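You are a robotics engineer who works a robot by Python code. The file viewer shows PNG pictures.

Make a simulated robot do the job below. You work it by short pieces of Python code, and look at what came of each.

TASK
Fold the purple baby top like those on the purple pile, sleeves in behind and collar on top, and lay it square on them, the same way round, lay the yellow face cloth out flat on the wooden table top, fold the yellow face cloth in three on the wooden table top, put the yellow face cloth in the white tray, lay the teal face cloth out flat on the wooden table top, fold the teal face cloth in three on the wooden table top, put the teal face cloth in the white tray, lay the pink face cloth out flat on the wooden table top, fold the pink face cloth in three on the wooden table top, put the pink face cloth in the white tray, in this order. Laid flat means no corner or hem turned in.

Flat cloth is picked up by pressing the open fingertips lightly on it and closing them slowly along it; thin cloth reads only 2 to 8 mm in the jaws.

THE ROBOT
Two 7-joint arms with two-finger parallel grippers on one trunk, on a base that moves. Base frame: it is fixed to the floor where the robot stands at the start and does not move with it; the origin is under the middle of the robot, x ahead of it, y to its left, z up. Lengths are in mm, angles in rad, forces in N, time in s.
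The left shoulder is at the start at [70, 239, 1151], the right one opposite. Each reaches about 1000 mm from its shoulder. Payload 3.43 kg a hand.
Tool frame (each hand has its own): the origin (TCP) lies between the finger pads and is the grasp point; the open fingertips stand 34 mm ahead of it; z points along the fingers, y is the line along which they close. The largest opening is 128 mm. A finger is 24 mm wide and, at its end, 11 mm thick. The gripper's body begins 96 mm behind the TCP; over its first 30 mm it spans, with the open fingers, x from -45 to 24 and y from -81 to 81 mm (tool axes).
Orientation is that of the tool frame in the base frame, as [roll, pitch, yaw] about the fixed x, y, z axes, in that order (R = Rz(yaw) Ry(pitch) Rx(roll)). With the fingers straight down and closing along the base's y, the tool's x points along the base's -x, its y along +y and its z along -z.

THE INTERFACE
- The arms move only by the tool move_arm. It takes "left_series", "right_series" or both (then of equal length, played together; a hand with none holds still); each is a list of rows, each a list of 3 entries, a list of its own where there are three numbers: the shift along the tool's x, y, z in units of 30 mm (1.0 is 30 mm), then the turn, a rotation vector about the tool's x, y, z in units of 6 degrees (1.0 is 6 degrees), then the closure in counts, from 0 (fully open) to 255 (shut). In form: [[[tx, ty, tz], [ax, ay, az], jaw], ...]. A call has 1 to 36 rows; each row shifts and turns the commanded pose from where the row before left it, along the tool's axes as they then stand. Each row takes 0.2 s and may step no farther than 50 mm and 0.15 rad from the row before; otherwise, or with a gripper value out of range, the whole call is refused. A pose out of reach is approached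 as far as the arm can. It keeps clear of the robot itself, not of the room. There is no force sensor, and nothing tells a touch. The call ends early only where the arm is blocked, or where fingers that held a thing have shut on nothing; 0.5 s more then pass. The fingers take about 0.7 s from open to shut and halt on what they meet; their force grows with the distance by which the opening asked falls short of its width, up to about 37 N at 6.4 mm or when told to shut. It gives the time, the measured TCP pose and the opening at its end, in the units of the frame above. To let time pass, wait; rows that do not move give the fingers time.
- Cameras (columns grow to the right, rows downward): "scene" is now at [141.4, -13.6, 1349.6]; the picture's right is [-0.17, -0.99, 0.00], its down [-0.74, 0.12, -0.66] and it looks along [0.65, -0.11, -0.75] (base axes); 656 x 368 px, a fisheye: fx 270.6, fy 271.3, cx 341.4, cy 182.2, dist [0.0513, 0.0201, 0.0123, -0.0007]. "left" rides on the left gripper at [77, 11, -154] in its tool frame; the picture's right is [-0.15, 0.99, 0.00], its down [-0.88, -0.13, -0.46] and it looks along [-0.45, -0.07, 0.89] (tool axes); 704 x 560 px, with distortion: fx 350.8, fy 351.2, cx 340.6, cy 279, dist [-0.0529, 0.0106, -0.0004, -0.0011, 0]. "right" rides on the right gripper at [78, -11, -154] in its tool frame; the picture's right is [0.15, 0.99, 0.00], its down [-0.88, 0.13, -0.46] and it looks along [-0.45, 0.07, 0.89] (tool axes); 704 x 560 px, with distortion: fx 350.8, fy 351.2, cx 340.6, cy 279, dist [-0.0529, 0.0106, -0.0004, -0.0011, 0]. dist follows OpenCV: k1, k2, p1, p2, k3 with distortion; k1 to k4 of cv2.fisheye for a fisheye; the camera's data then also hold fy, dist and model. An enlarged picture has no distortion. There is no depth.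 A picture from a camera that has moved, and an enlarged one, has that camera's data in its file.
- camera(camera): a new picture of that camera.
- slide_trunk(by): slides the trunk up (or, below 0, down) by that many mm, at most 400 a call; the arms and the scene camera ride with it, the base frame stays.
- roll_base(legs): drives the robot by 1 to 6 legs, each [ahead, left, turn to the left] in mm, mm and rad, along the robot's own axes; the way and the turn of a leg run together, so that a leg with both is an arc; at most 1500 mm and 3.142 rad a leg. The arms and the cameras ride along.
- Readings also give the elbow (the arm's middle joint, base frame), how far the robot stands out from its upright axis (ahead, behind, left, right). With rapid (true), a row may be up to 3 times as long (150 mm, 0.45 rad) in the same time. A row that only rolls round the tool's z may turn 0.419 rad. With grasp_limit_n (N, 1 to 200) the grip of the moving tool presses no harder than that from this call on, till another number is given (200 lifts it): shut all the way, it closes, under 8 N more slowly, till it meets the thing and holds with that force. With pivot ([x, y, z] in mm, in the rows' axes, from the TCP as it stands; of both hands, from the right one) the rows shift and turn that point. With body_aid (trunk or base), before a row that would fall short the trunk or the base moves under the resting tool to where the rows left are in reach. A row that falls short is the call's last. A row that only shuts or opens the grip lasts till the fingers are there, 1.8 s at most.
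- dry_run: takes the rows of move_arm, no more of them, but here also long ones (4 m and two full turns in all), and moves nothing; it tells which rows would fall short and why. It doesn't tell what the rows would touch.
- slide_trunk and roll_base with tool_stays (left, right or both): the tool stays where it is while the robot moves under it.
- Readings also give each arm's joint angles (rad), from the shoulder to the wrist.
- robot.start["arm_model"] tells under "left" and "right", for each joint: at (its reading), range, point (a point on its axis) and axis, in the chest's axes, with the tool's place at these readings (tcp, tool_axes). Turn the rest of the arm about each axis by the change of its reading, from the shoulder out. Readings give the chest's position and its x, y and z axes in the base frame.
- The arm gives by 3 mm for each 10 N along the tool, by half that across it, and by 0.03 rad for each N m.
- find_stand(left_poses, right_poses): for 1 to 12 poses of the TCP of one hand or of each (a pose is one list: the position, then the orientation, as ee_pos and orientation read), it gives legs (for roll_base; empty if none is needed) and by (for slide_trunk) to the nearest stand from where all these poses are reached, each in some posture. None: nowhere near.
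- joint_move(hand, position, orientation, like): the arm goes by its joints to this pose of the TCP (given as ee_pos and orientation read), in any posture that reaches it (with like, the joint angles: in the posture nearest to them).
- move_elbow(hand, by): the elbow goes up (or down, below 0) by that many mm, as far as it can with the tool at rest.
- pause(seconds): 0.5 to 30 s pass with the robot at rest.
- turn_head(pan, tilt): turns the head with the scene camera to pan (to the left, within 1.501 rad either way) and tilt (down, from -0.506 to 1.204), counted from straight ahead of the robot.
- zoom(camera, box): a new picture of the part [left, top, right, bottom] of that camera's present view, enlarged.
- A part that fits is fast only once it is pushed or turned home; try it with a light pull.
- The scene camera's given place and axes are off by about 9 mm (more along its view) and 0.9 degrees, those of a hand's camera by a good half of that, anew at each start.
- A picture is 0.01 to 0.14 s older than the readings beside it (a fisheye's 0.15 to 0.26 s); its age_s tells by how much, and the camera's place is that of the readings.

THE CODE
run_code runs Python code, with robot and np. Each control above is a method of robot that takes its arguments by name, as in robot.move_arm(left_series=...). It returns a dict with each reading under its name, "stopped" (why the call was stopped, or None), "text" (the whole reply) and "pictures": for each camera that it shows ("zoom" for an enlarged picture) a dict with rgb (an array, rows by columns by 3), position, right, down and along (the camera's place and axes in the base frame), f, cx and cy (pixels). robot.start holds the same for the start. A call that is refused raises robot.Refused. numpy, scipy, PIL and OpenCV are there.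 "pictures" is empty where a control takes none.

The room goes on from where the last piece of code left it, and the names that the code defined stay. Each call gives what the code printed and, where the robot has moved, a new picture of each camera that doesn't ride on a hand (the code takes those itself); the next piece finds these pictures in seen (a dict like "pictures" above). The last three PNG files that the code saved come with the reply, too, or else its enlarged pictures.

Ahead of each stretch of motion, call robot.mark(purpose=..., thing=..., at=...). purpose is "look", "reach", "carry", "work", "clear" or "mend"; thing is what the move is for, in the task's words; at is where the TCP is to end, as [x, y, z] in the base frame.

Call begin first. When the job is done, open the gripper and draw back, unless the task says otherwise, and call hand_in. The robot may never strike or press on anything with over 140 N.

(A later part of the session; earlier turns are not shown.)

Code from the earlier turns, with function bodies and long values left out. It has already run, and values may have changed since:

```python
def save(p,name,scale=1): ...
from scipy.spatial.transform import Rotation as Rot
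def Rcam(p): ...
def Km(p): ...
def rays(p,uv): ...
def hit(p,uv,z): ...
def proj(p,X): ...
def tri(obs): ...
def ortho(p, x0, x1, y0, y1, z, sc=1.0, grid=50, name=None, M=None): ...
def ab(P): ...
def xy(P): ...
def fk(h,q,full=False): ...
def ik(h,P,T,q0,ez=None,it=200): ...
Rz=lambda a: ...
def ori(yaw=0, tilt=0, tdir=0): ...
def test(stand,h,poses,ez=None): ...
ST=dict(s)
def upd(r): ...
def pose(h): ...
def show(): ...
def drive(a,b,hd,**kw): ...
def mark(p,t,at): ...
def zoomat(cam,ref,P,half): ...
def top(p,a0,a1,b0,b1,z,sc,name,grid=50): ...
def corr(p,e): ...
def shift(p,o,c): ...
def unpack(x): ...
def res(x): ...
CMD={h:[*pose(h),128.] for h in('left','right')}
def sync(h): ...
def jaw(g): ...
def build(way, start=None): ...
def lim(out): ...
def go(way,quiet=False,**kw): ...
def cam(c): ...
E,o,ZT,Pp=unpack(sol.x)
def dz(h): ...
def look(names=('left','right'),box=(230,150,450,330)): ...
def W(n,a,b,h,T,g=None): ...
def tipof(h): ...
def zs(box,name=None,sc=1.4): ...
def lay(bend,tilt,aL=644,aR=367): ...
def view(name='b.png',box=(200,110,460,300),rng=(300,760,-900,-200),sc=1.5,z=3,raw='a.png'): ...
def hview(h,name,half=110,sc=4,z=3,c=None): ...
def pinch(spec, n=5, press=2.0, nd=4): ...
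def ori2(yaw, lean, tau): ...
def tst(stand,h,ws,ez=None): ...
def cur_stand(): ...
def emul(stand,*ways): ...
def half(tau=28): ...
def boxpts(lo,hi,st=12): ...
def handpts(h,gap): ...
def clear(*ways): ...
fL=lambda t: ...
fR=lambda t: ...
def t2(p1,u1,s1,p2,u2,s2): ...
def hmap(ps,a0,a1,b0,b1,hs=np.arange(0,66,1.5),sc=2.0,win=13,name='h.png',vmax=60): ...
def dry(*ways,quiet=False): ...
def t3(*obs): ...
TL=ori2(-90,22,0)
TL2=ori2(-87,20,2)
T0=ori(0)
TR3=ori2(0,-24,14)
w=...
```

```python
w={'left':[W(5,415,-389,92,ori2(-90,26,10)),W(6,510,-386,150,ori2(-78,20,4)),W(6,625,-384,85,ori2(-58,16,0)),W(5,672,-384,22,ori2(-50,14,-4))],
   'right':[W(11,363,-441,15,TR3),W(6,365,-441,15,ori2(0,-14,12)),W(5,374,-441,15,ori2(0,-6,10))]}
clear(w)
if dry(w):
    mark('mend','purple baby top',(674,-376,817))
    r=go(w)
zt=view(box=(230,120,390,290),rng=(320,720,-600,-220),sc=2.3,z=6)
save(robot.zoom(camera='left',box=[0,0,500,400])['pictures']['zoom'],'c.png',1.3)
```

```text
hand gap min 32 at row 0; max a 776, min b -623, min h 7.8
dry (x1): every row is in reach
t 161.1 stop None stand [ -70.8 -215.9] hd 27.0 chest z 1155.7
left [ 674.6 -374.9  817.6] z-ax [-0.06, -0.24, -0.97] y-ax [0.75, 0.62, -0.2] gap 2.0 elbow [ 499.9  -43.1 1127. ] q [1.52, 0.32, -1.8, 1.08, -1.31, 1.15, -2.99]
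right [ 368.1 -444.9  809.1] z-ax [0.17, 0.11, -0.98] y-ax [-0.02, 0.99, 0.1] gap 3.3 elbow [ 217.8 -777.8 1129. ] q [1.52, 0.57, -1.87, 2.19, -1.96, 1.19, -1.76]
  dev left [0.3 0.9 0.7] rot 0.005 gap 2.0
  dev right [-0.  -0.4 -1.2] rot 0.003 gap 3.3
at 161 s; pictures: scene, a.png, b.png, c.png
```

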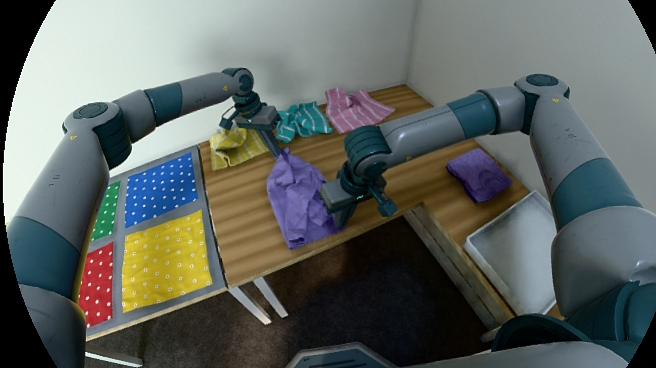

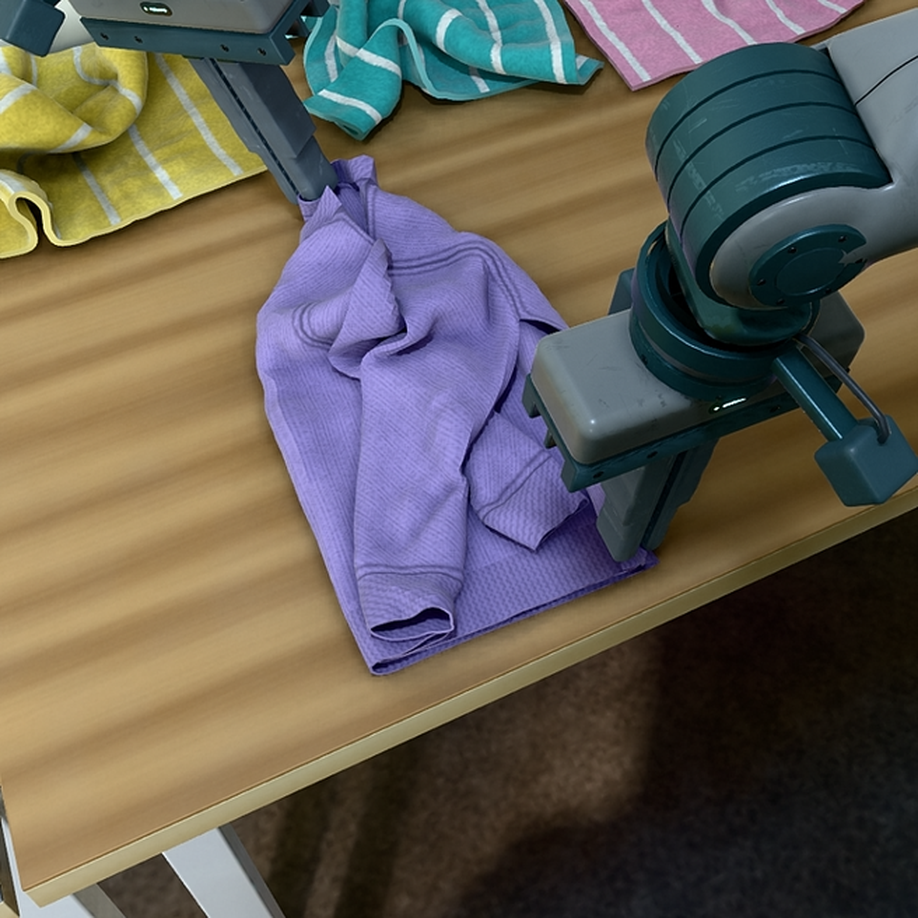

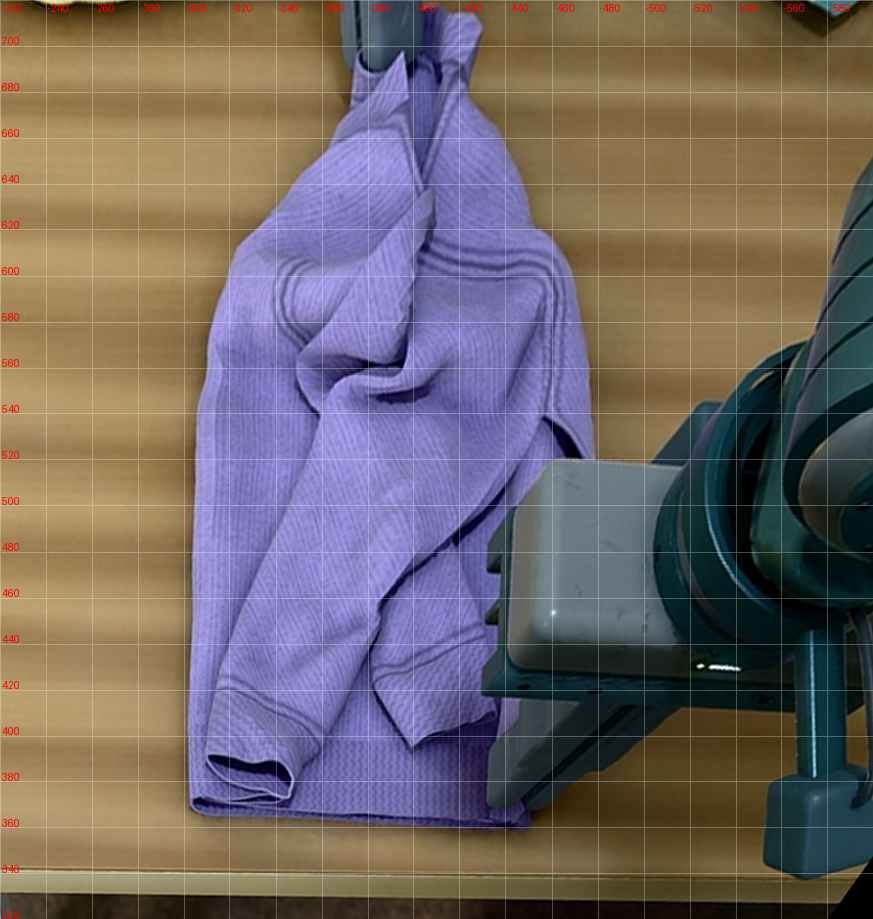

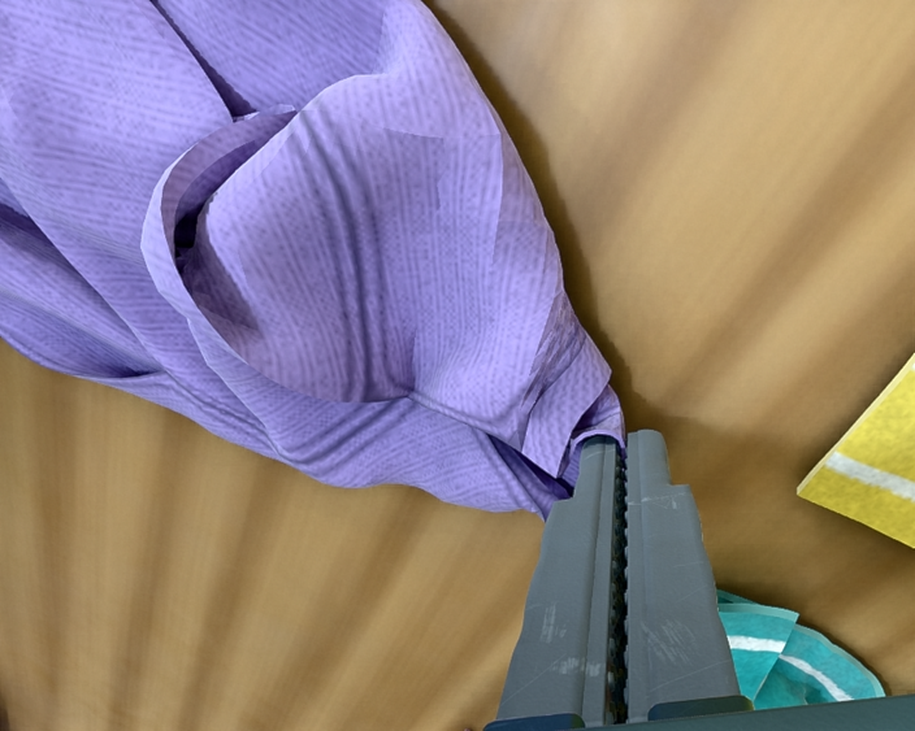

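```python
def oriD(dirdeg,tau=0,lean=0,flip=False):
    # closing axis (tool y) along dirdeg (0=+a, 90=+b); fingers tilt by tau toward the +y side; lean about y
    T=Rz(dirdeg-90)@np.diag([-1.,1,-1])
    return T@Rot.from_euler('x',-tau,degrees=True).as_matrix()@Rot.from_euler('y',lean,degrees=True).as_matrix()
print(np.round(oriD(165,-20)[:,2],2).tolist())
Tc=oriD(163,-18)
w={'right':[W(2,374,-441,16,ori2(0,-6,10),14),W(4,374,-436,60,ori2(8,-3,8),22),W(10,385,-330,62,Tc,26)]}
clear(w)
if dry(w):
    mark('mend','purple baby top',(380,-330,810))
    r=go(w)
pr=corr(robot.zoom(camera='right',box=[150,60,550,400])['pictures']['zoom'],E['right']); save(pr,'a.png',1.3)
pl=corr(robot.zoom(camera='left',box=[0,0,500,400])['pictures']['zoom'],E['left']); save(pl,'b.png',1.3)
save(zt,'c.png',1.4)
```

```text
[0.33, -0.09, -0.94]
hand gap min 165 at row 12; max a 776, min b -542, min h 11.8
LIMIT {'right_series': (16, 15.2, 0.152)}
dry (x1): every row is in reach
at 161 s; pictures: scene, a.png, b.png, c.png
```

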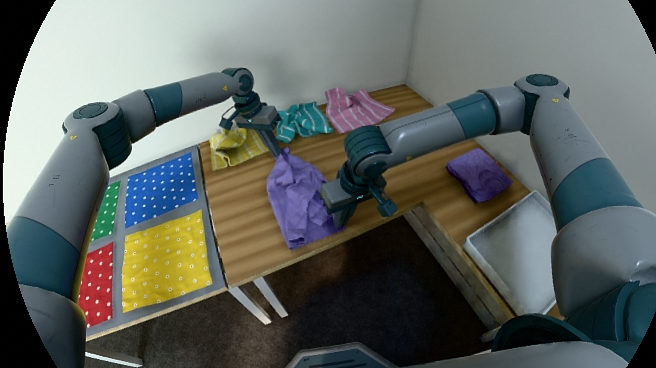

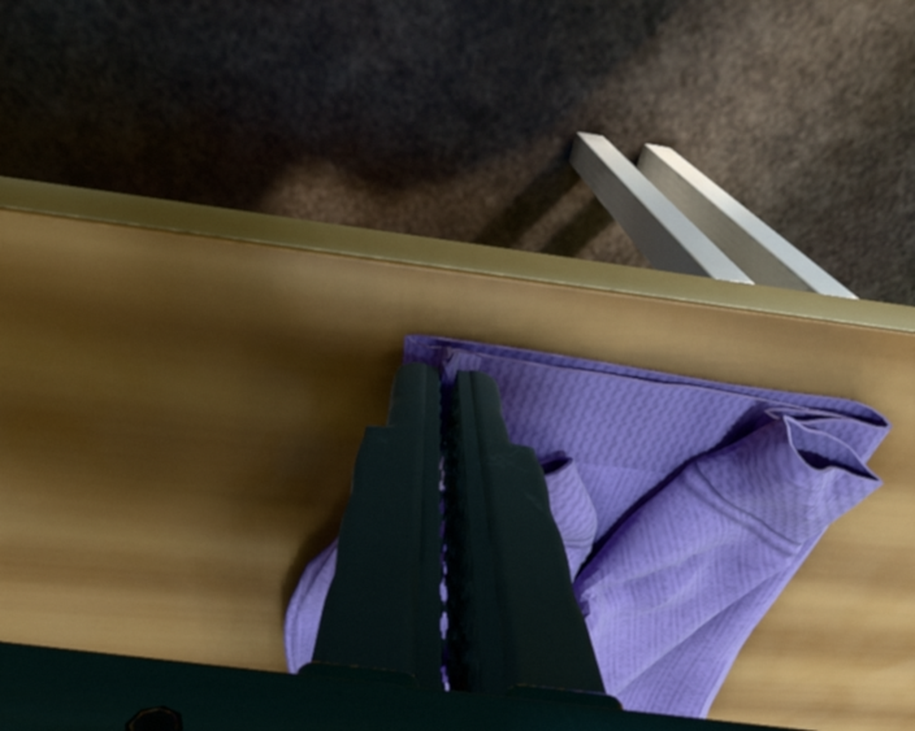

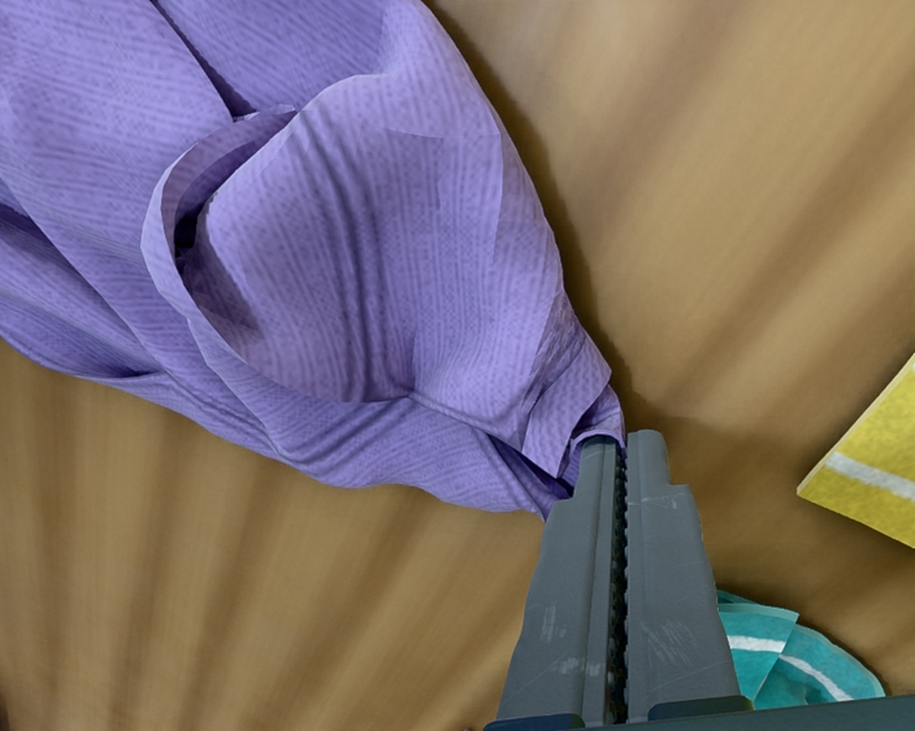

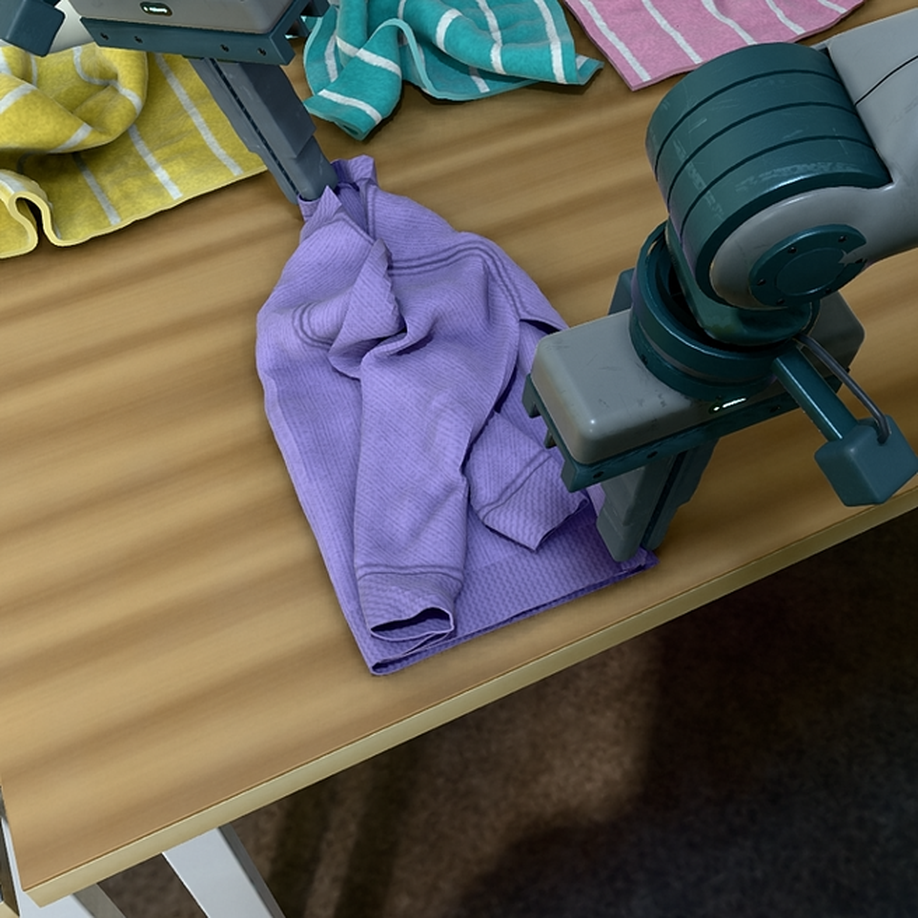

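```python
def fit(w,start=None,vmax=48,rmax=0.145):
    w={h:list(v) for h,v in w.items()}
    for it in range(40):
        out,_,_=build(w,start); bad=None
        for h in w:
            for i,r_ in enumerate(out[h+'_series']):
                if np.linalg.norm(r_[0])*30>vmax or np.radians(np.linalg.norm(r_[1])*6)>rmax: bad=i if bad is None else min(bad,i)
        if bad is None: return w
        for h in w:
            c=np.cumsum([x[0] for x in w[h]]); j=int(np.searchsorted(c,bad+1))
            if j<len(c): w[h][j]=(w[h][j][0]+1,)+tuple(w[h][j][1:])
    return w
def run(w,m=None,mingap=12,quiet=False,**kw):
    w=fit(w); clear(w)
    if not dry(w): print('NOT RUN'); return None
    if m: mark(*m)
    return go(w,quiet=quiet,**kw)
print(t3((pr,(785,417),1.3),(zt,(454,622),1.4)),t3((pr,(880,482),1.3),(zt,(372,630),1.4)),t3((pr,(688,465),1.3),(zt,(464,575),1.4)),t3((pr,(795,553),1.3),(zt,(357,572),1.4)))
TLh=CMD['left'][1]
w={'left':[W(6,666,-464,20,TLh)],'right':[W(6,370,-525,15,ori2(0,-6,10))]}
r=run(w,('mend','purple baby top',(364,-529,810)),quiet=True)
w={'right':[W(2,370,-525,16,ori2(0,-6,10),14),W(4,370,-520,60,ori2(8,-3,8),22),W(10,378,-410,62,Tc,26)]}
if r: r=run(w,('mend','purple baby top',(375,-410,810)))
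pr=corr(robot.zoom(camera='right',box=[150,60,550,400])['pictures']['zoom'],E['right']); save(pr,'c.png',1.3)
zt=view(box=(250,120,410,290),rng=(320,720,-650,-270),sc=2.3,z=6)
```

```text
(array([ 364.8, -345.3,   22.9]), [1.8, 1.8]) (array([ 378.3, -309.7,   27.6]), [0.3, 0.3]) (array([ 391.5, -360.5,   12.8]), [2.1, 2.1]) (array([ 415.6, -314.7,   19.6]), [0.3, 0.3])
hand gap min 206 at row 6; max a 776, min b -626, min h 11.8
dry (x1): left hand would fall short: row 6 (row 6: joint 7 at its end (1 is at the shoulder); short by 9.0 mm and 0.0 rad; another posture of the arm reaches the last pose; with body_aid the robot looks for a place from which the rows are in reach)
NOT RUN
at 161 s; pictures: scene, c.png, a.png, b.png
```

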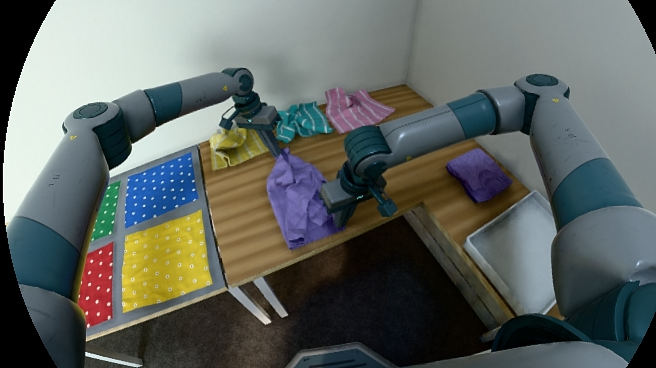

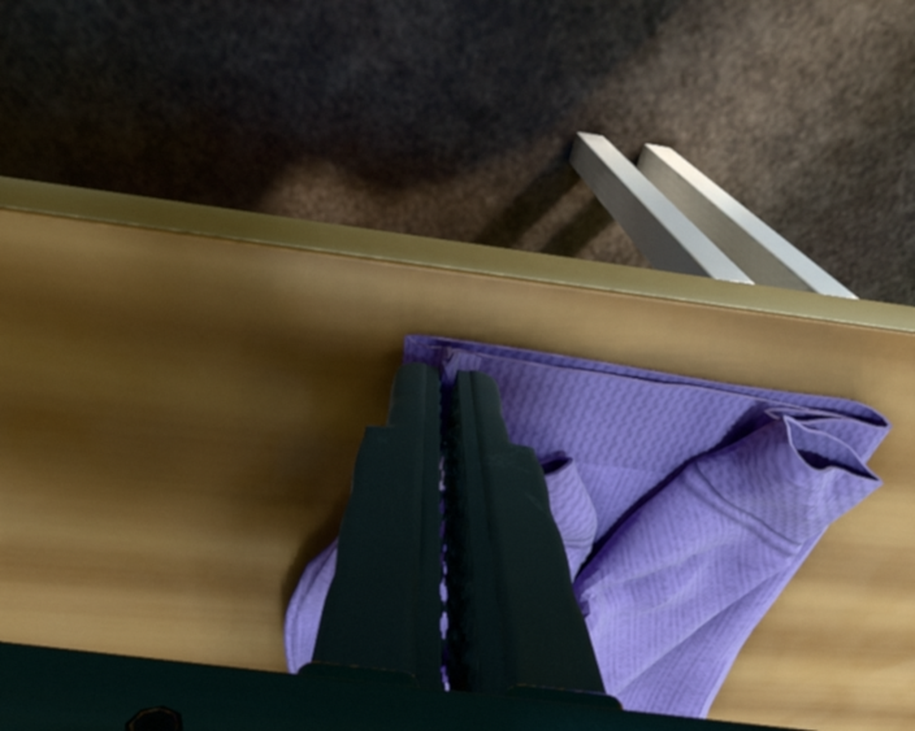

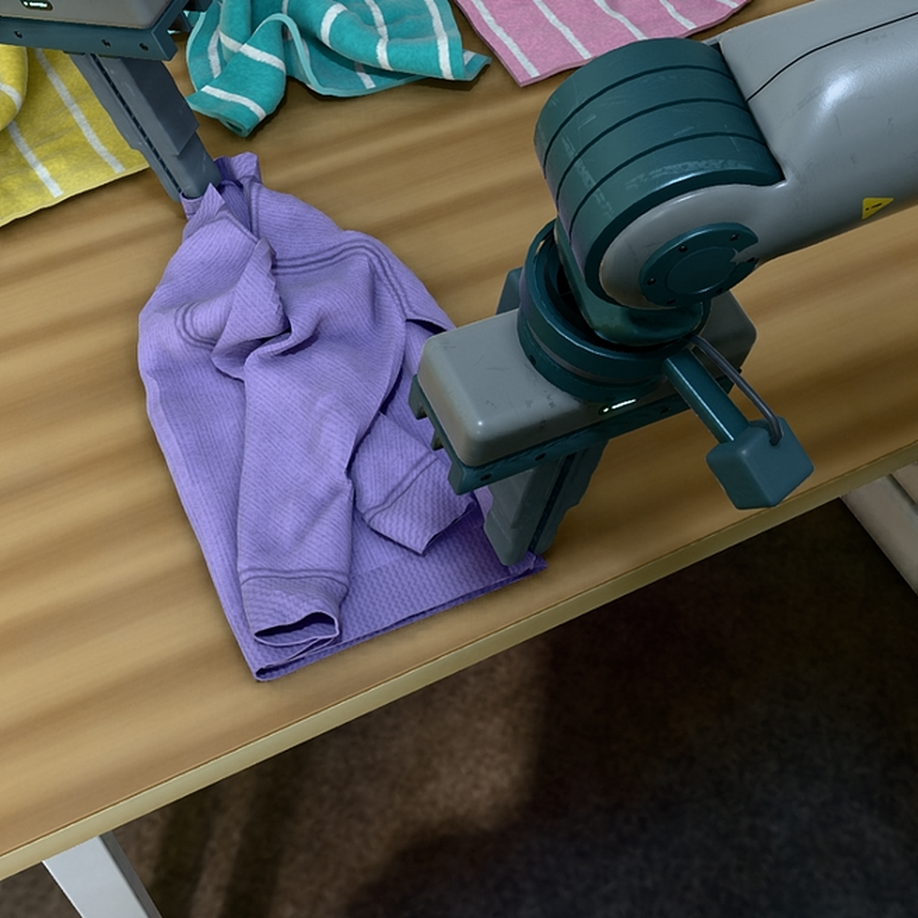

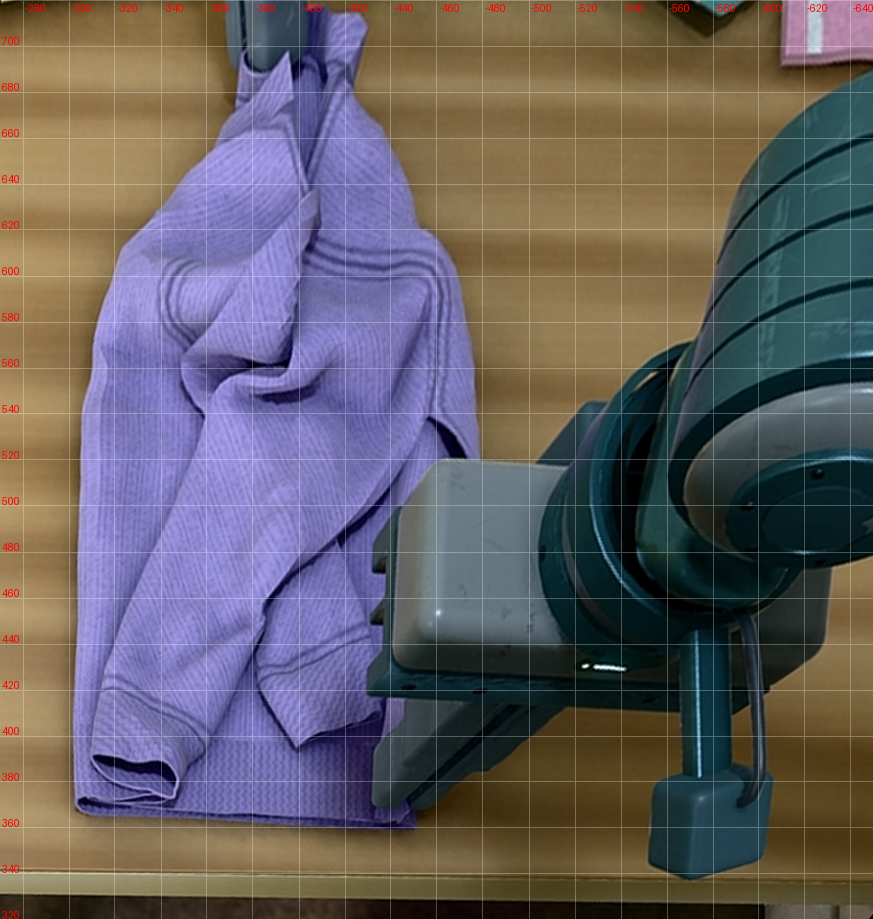

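```python
w={'left':[W(6,666,-464,20,ori2(-45,16,4))],'right':[W(6,370,-525,15,ori2(0,-6,10))]}
r=run(w,('mend','purple baby top',(364,-529,810)),quiet=True)
w={'right':[W(2,370,-525,16,ori2(0,-6,10),14),W(4,370,-520,60,ori2(8,-3,8),22),W(10,376,-410,62,Tc,26)]}
if r: r=run(w,('mend','purple baby top',(375,-410,810)))
pr=corr(robot.zoom(camera='right',box=[150,60,550,400])['pictures']['zoom'],E['right']); save(pr,'c.png',1.3)
zt=view(box=(250,120,410,290),rng=(320,720,-650,-270),sc=2.3,z=6)
```

```text
hand gap min 190 at row 6; max a 776, min b -626, min h 11.8
dry (x1): every row is in reach
  dev left [0.8 0.9 0.6] rot 0.004 gap 2.0
  dev right [ 0.1 -0.3 -1. ] rot 0.003 gap 3.3
hand gap min 144 at row 13; max a 747, min b -626, min h 11.8
dry (x1): every row is in reach
t 166.9 stop None stand [ -70.8 -215.9] hd 27.0 chest z 1156.9
left [ 664.7 -453.4  815.3] z-ax [0.07, -0.28, -0.96] y-ax [0.72, 0.68, -0.15] gap 2.0 elbow [ 492.9  -95.5 1128. ] q [1.52, 0.19, -1.83, 1.07, -1.44, 1.02, -2.76]
right [ 366.7 -406.9  855.3] z-ax [0.29, -0.09, -0.95] y-ax [-0.91, 0.28, -0.31] gap 24.9 elbow [ 282.1 -696.5 1210. ] q [1.73, 0.32, -1.99, 2.28, -2.0, 1.32, -2.68]
  dev right [ 0.8  0.1 -1. ] rot 0.005 gap 24.9
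at 167 s; pictures: scene, c.png, a.png, b.png
```

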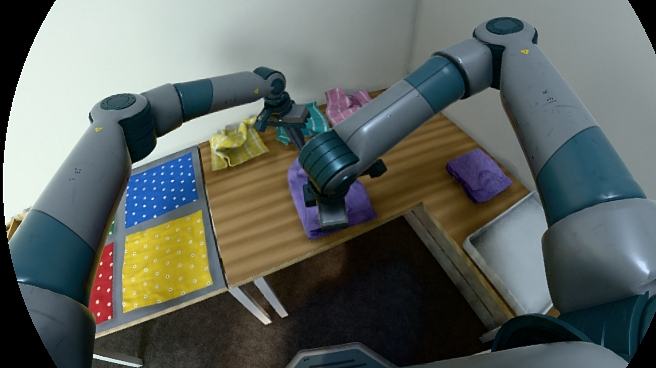

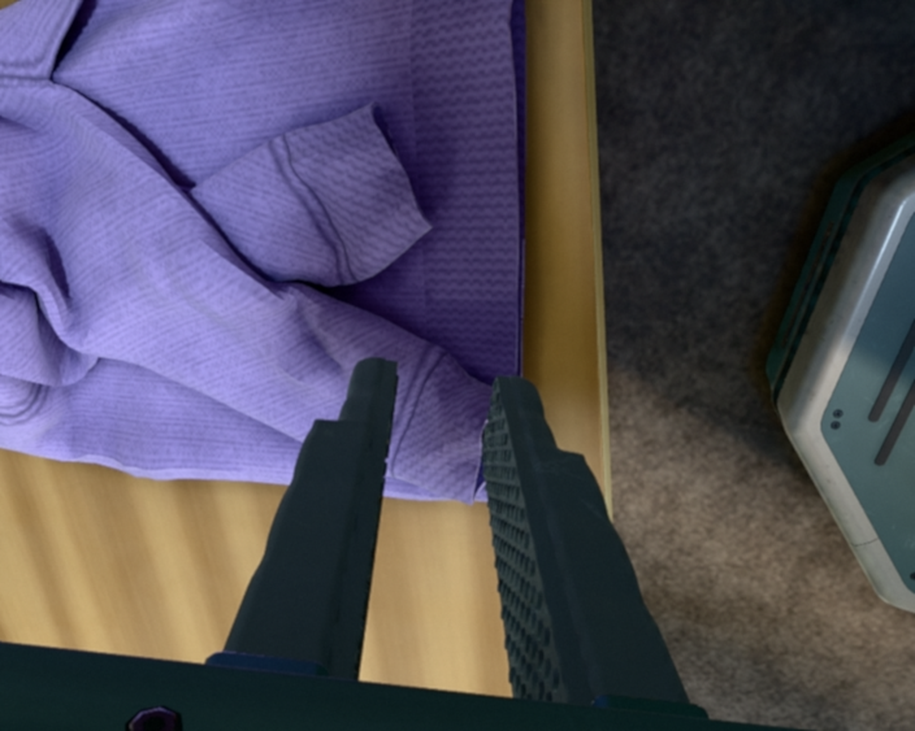

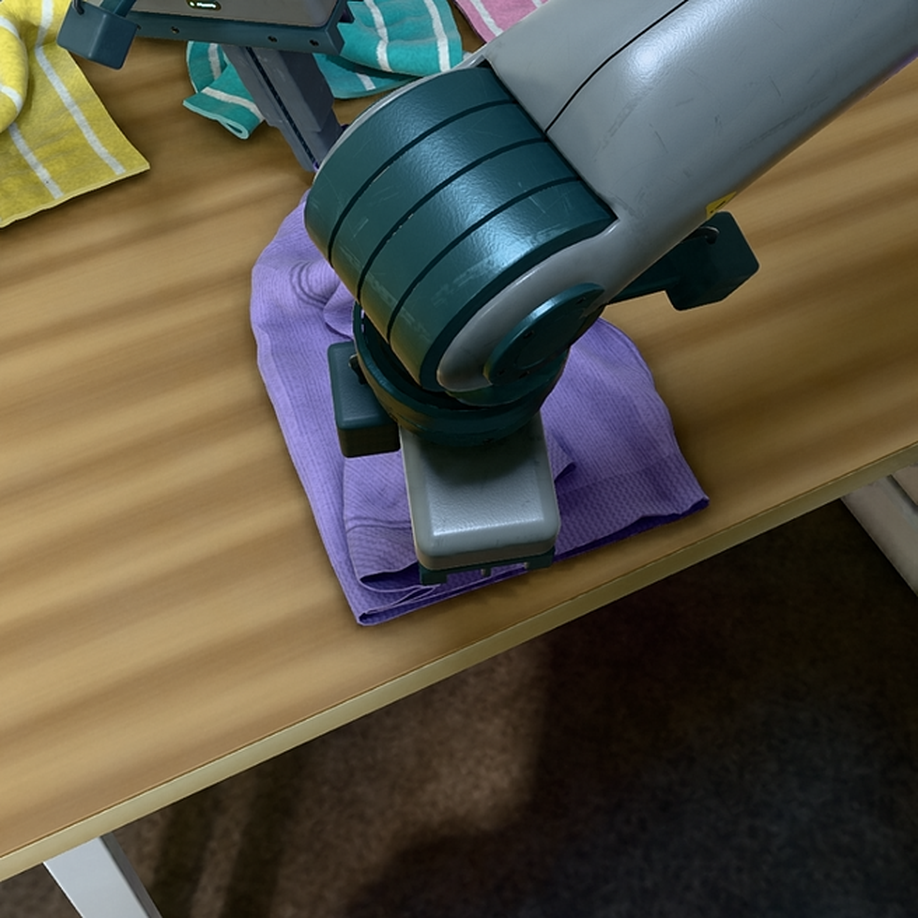

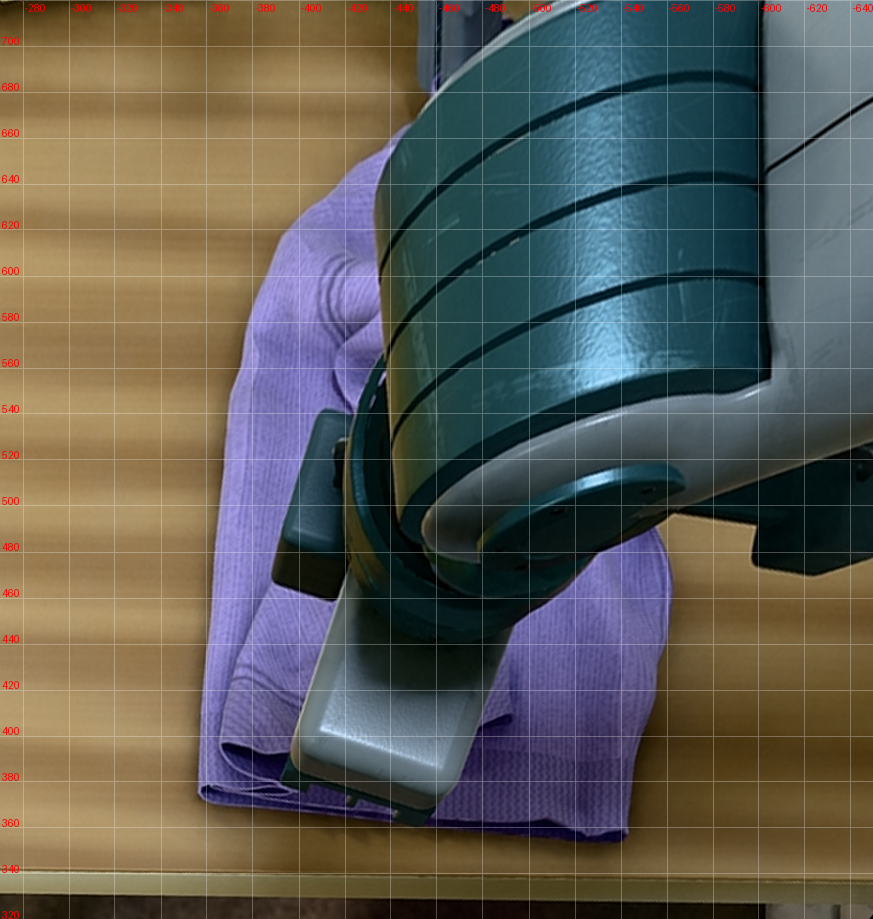

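```python
w={'right':[W(4,372,-383,42,Tc,28),W(3,380,-386,16,Tc,28),W(3,383,-387,16,Tc,0),W(1,383,-387,16,Tc,0)]}
r=run(w,quiet=True)
save(robot.zoom(camera='right',box=[150,60,550,400])['pictures']['zoom'],'c.png',1.3)
if ST['right_finger_gap']>1.2:
    w={'right':[W(4,395,-395,70,oriD(155,-10)),W(6,450,-490,170,oriD(115,0))]}
    r=run(w,('mend','purple baby top',(450,-490,966)))
    zs((250,120,410,290),'a.png')
    save(robot.zoom(camera='left',box=[0,0,500,400])['pictures']['zoom'],'b.png',1.3)
```

```text
hand gap min 140 at row 10; max a 747, min b -514, min h 8.3
dry (x1): every row is in reach
  dev right [ 0.4  0.3 -1.5] rot 0.003 gap 2.6
hand gap min 89 at row 7; max a 747, min b -574, min h 12.6
dry (x1): every row is in reach
t 177.0 stop None stand [ -70.8 -215.9] hd 27.0 chest z 1154.3
left [ 664.7 -453.5  815.2] z-ax [0.07, -0.28, -0.96] y-ax [0.72, 0.68, -0.15] gap 2.0 elbow [ 492.9  -94.  1127. ] q [1.53, 0.2, -1.83, 1.08, -1.44, 1.02, -2.76]
right [ 450.4 -490.5  964.7] z-ax [-0.0, 0.0, -1.0] y-ax [-0.42, 0.91, 0.0] gap 2.6 elbow [ 233.3 -746.7 1253. ] q [1.84, 0.48, -1.81, 1.82, -1.36, 1.4, -2.6]
  dev right [ 0.4 -0.5 -1.3] rot 0.003 gap 2.6
at 177 s; pictures: scene, c.png, a.png, b.png
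```

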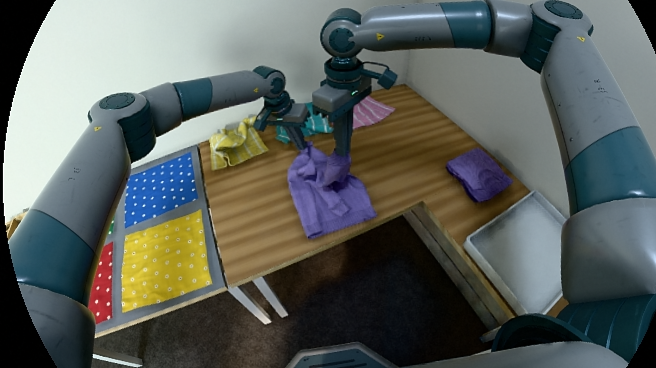

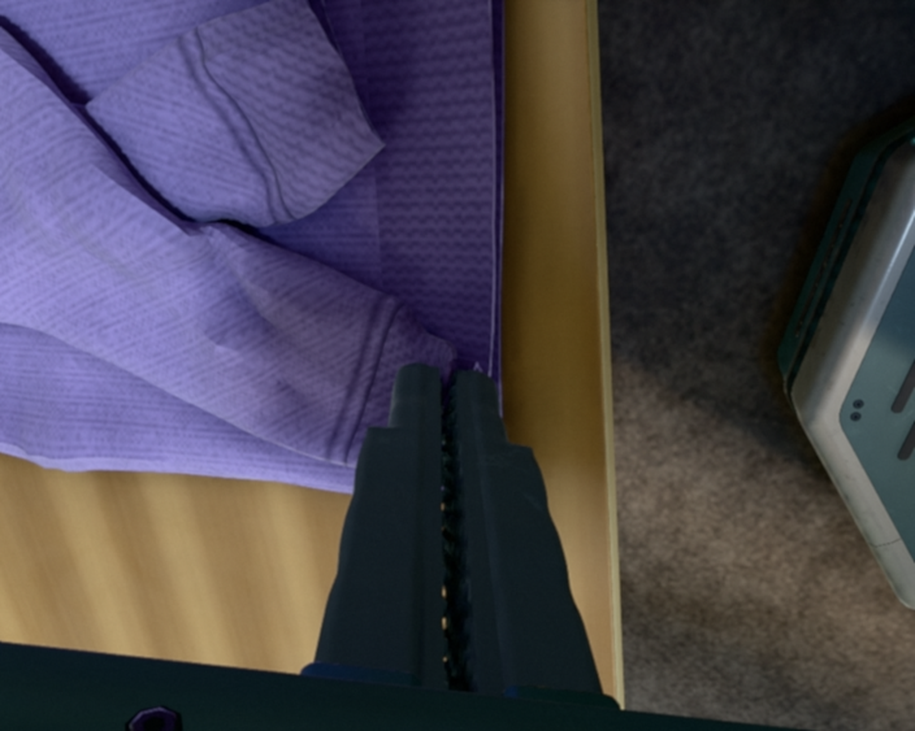

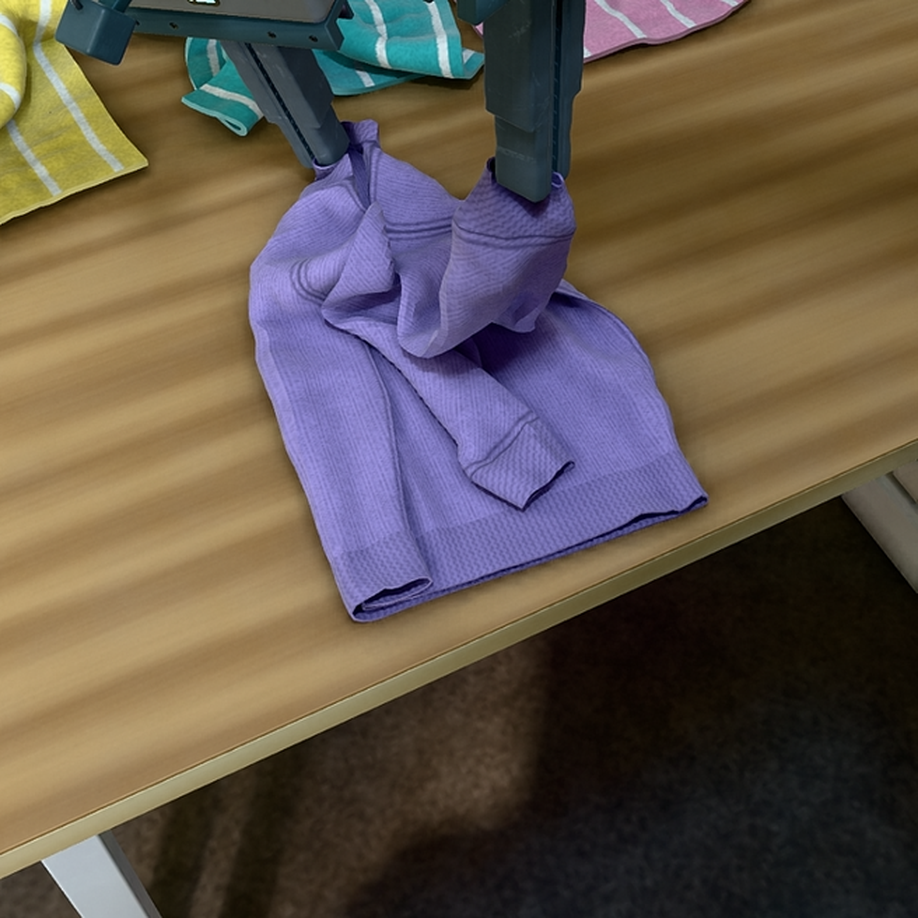

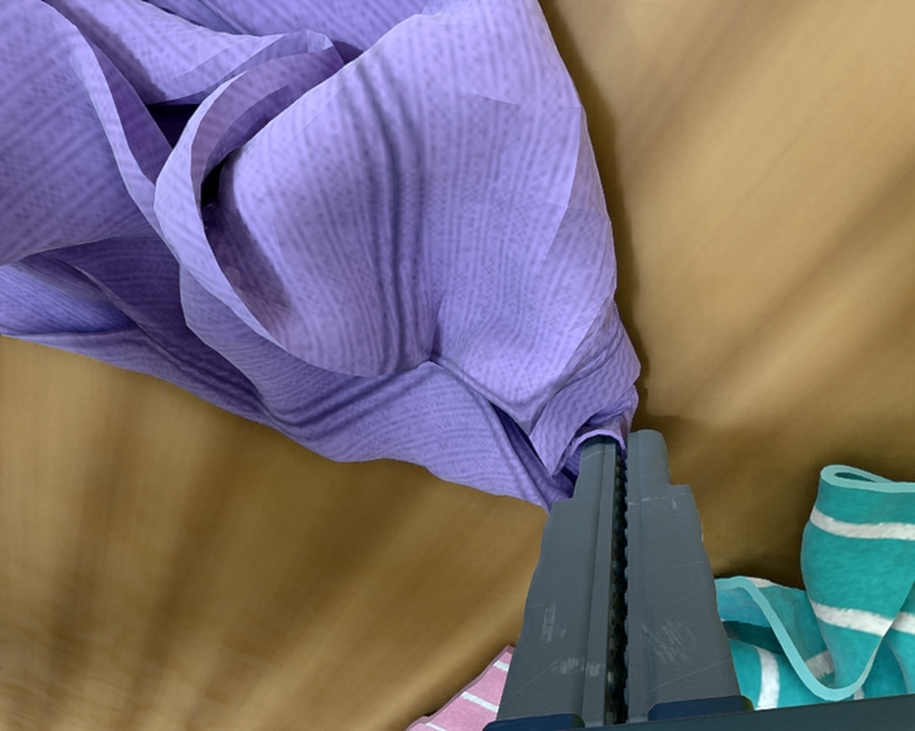

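```python
w={'right':[W(5,475,-600,185,oriD(90,0)),W(6,445,-700,95,oriD(62,8)),W(4,424,-746,18,oriD(48,20))]}
r=run(w,('mend','purple baby top',(418,-754,812)))
zt=view(box=(250,100,450,290),rng=(320,740,-800,-300),sc=1.9,z=4)
save(robot.zoom(camera='left',box=[0,0,500,400])['pictures']['zoom'],'c.png',1.3)
```

```text
hand gap min 117 at row 3; max a 747, min b -882, min h 14.2
dry (x1): every row is in reach
t 181.1 stop None stand [ -70.8 -215.9] hd 27.0 chest z 1156.6
left [ 664.4 -454.1  815.1] z-ax [0.07, -0.28, -0.96] y-ax [0.72, 0.68, -0.15] gap 2.0 elbow [ 492.9  -94.  1128. ] q [1.52, 0.2, -1.83, 1.07, -1.44, 1.02, -2.76]
right [ 415.7 -754.6  810.5] z-ax [0.23, 0.26, -0.94] y-ax [0.63, 0.7, 0.34] gap 2.6 elbow [  44.5 -878.9 1145. ] q [1.57, 1.04, -1.9, 1.66, -1.39, 0.95, -2.2]
  dev right [-0.5  0.1 -1.4] rot 0.003 gap 2.6
at 181 s; pictures: scene, a.png, b.png, c.png
```

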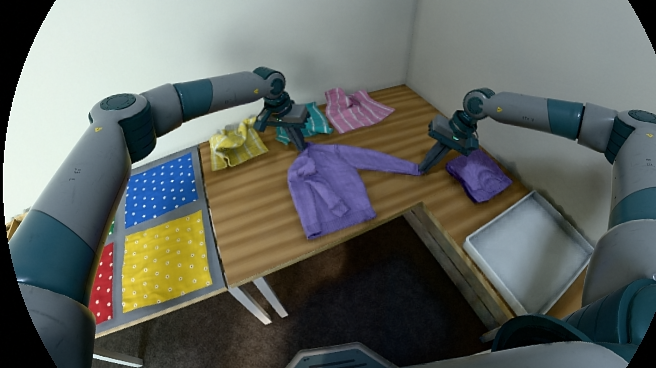

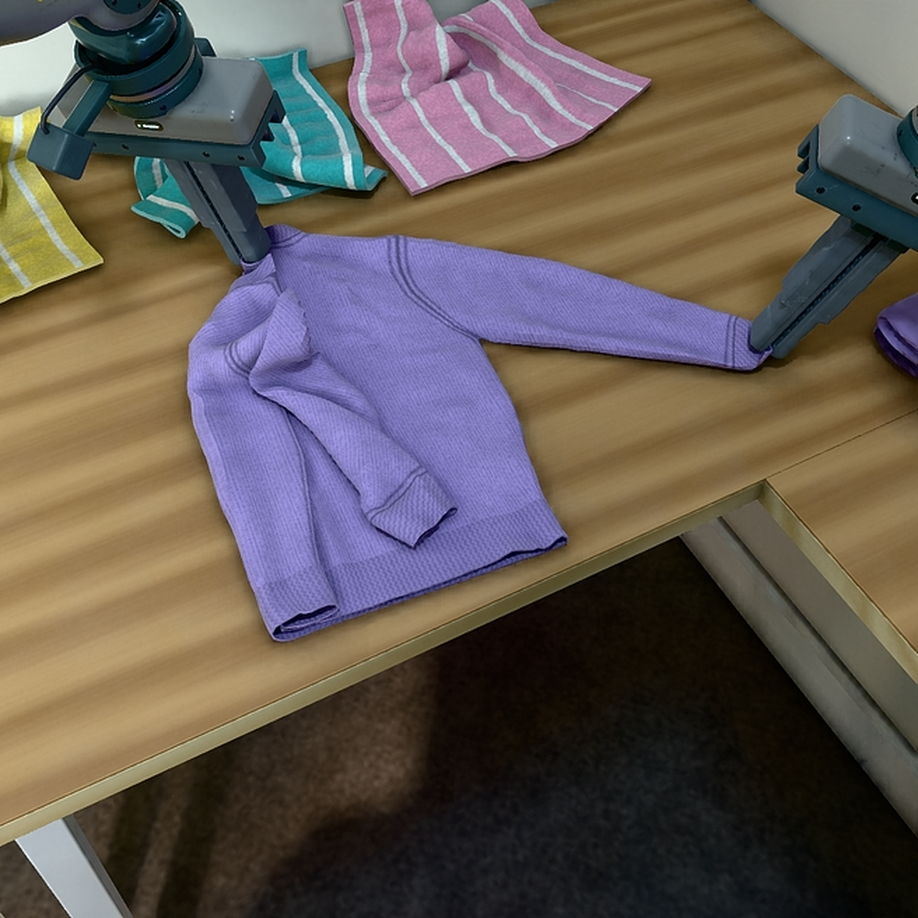

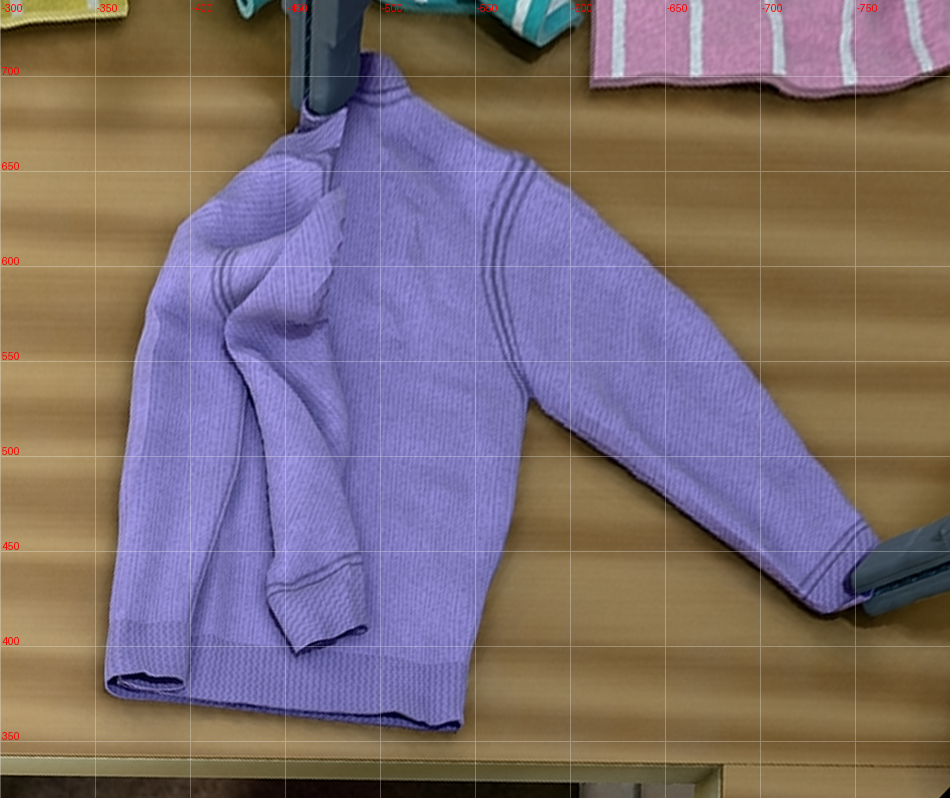

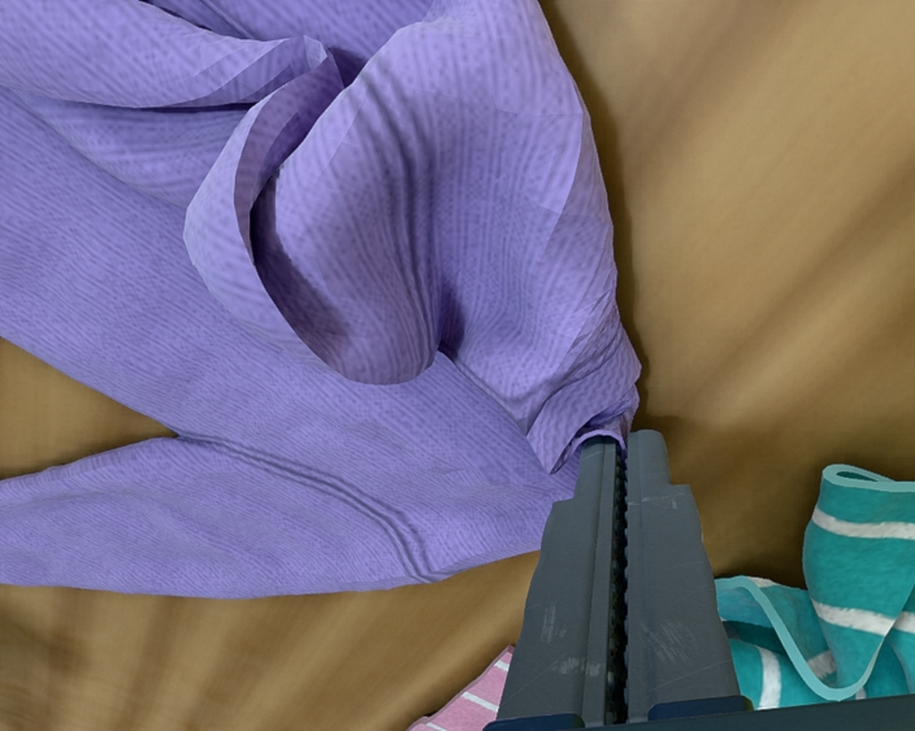

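```python
Th=CMD['left'][1]; Tc=oriD(17,15)
print(np.round(Tc[:,2],2).tolist())
w={'left':[W(2,666,-464,21,Th,10),W(4,660,-446,85,Th,14),W(9,470,-455,95,oriD(24,10),24),W(5,400,-475,55,Tc,26)]}
r=run(w,('mend','purple baby top',(392,-477,850)))
pl=corr(robot.zoom(camera='left',box=[150,40,550,400])['pictures']['zoom'],E['left']); save(pl,'c.png',1.3)
zt0=zt
zt=view(box=(250,100,450,290),rng=(320,740,-800,-300),sc=1.9,z=4)
```

```text
[0.25, 0.08, -0.97]
hand gap min 158 at row 20; max a 747, min b -882, min h 14.2
dry (x1): every row is in reach
t 186.1 stop None stand [ -70.8 -215.9] hd 27.0 chest z 1155.3
left [ 391.6 -477.2  849.3] z-ax [0.25, 0.08, -0.96] y-ax [0.92, 0.29, 0.26] gap 26.4 elbow [ 446.9 -210.7 1226. ] q [1.77, -0.1, -2.0, 1.73, -1.62, 1.3, -2.26]
right [ 415.8 -754.2  810.6] z-ax [0.23, 0.26, -0.94] y-ax [0.63, 0.7, 0.34] gap 2.6 elbow [  45.3 -878.2 1145. ] q [1.57, 1.04, -1.9, 1.66, -1.39, 0.95, -2.2]
  dev left [ 0.   0.4 -0.5] rot 0.006 gap 26.4
at 186 s; pictures: scene, c.png, a.png, b.png
```

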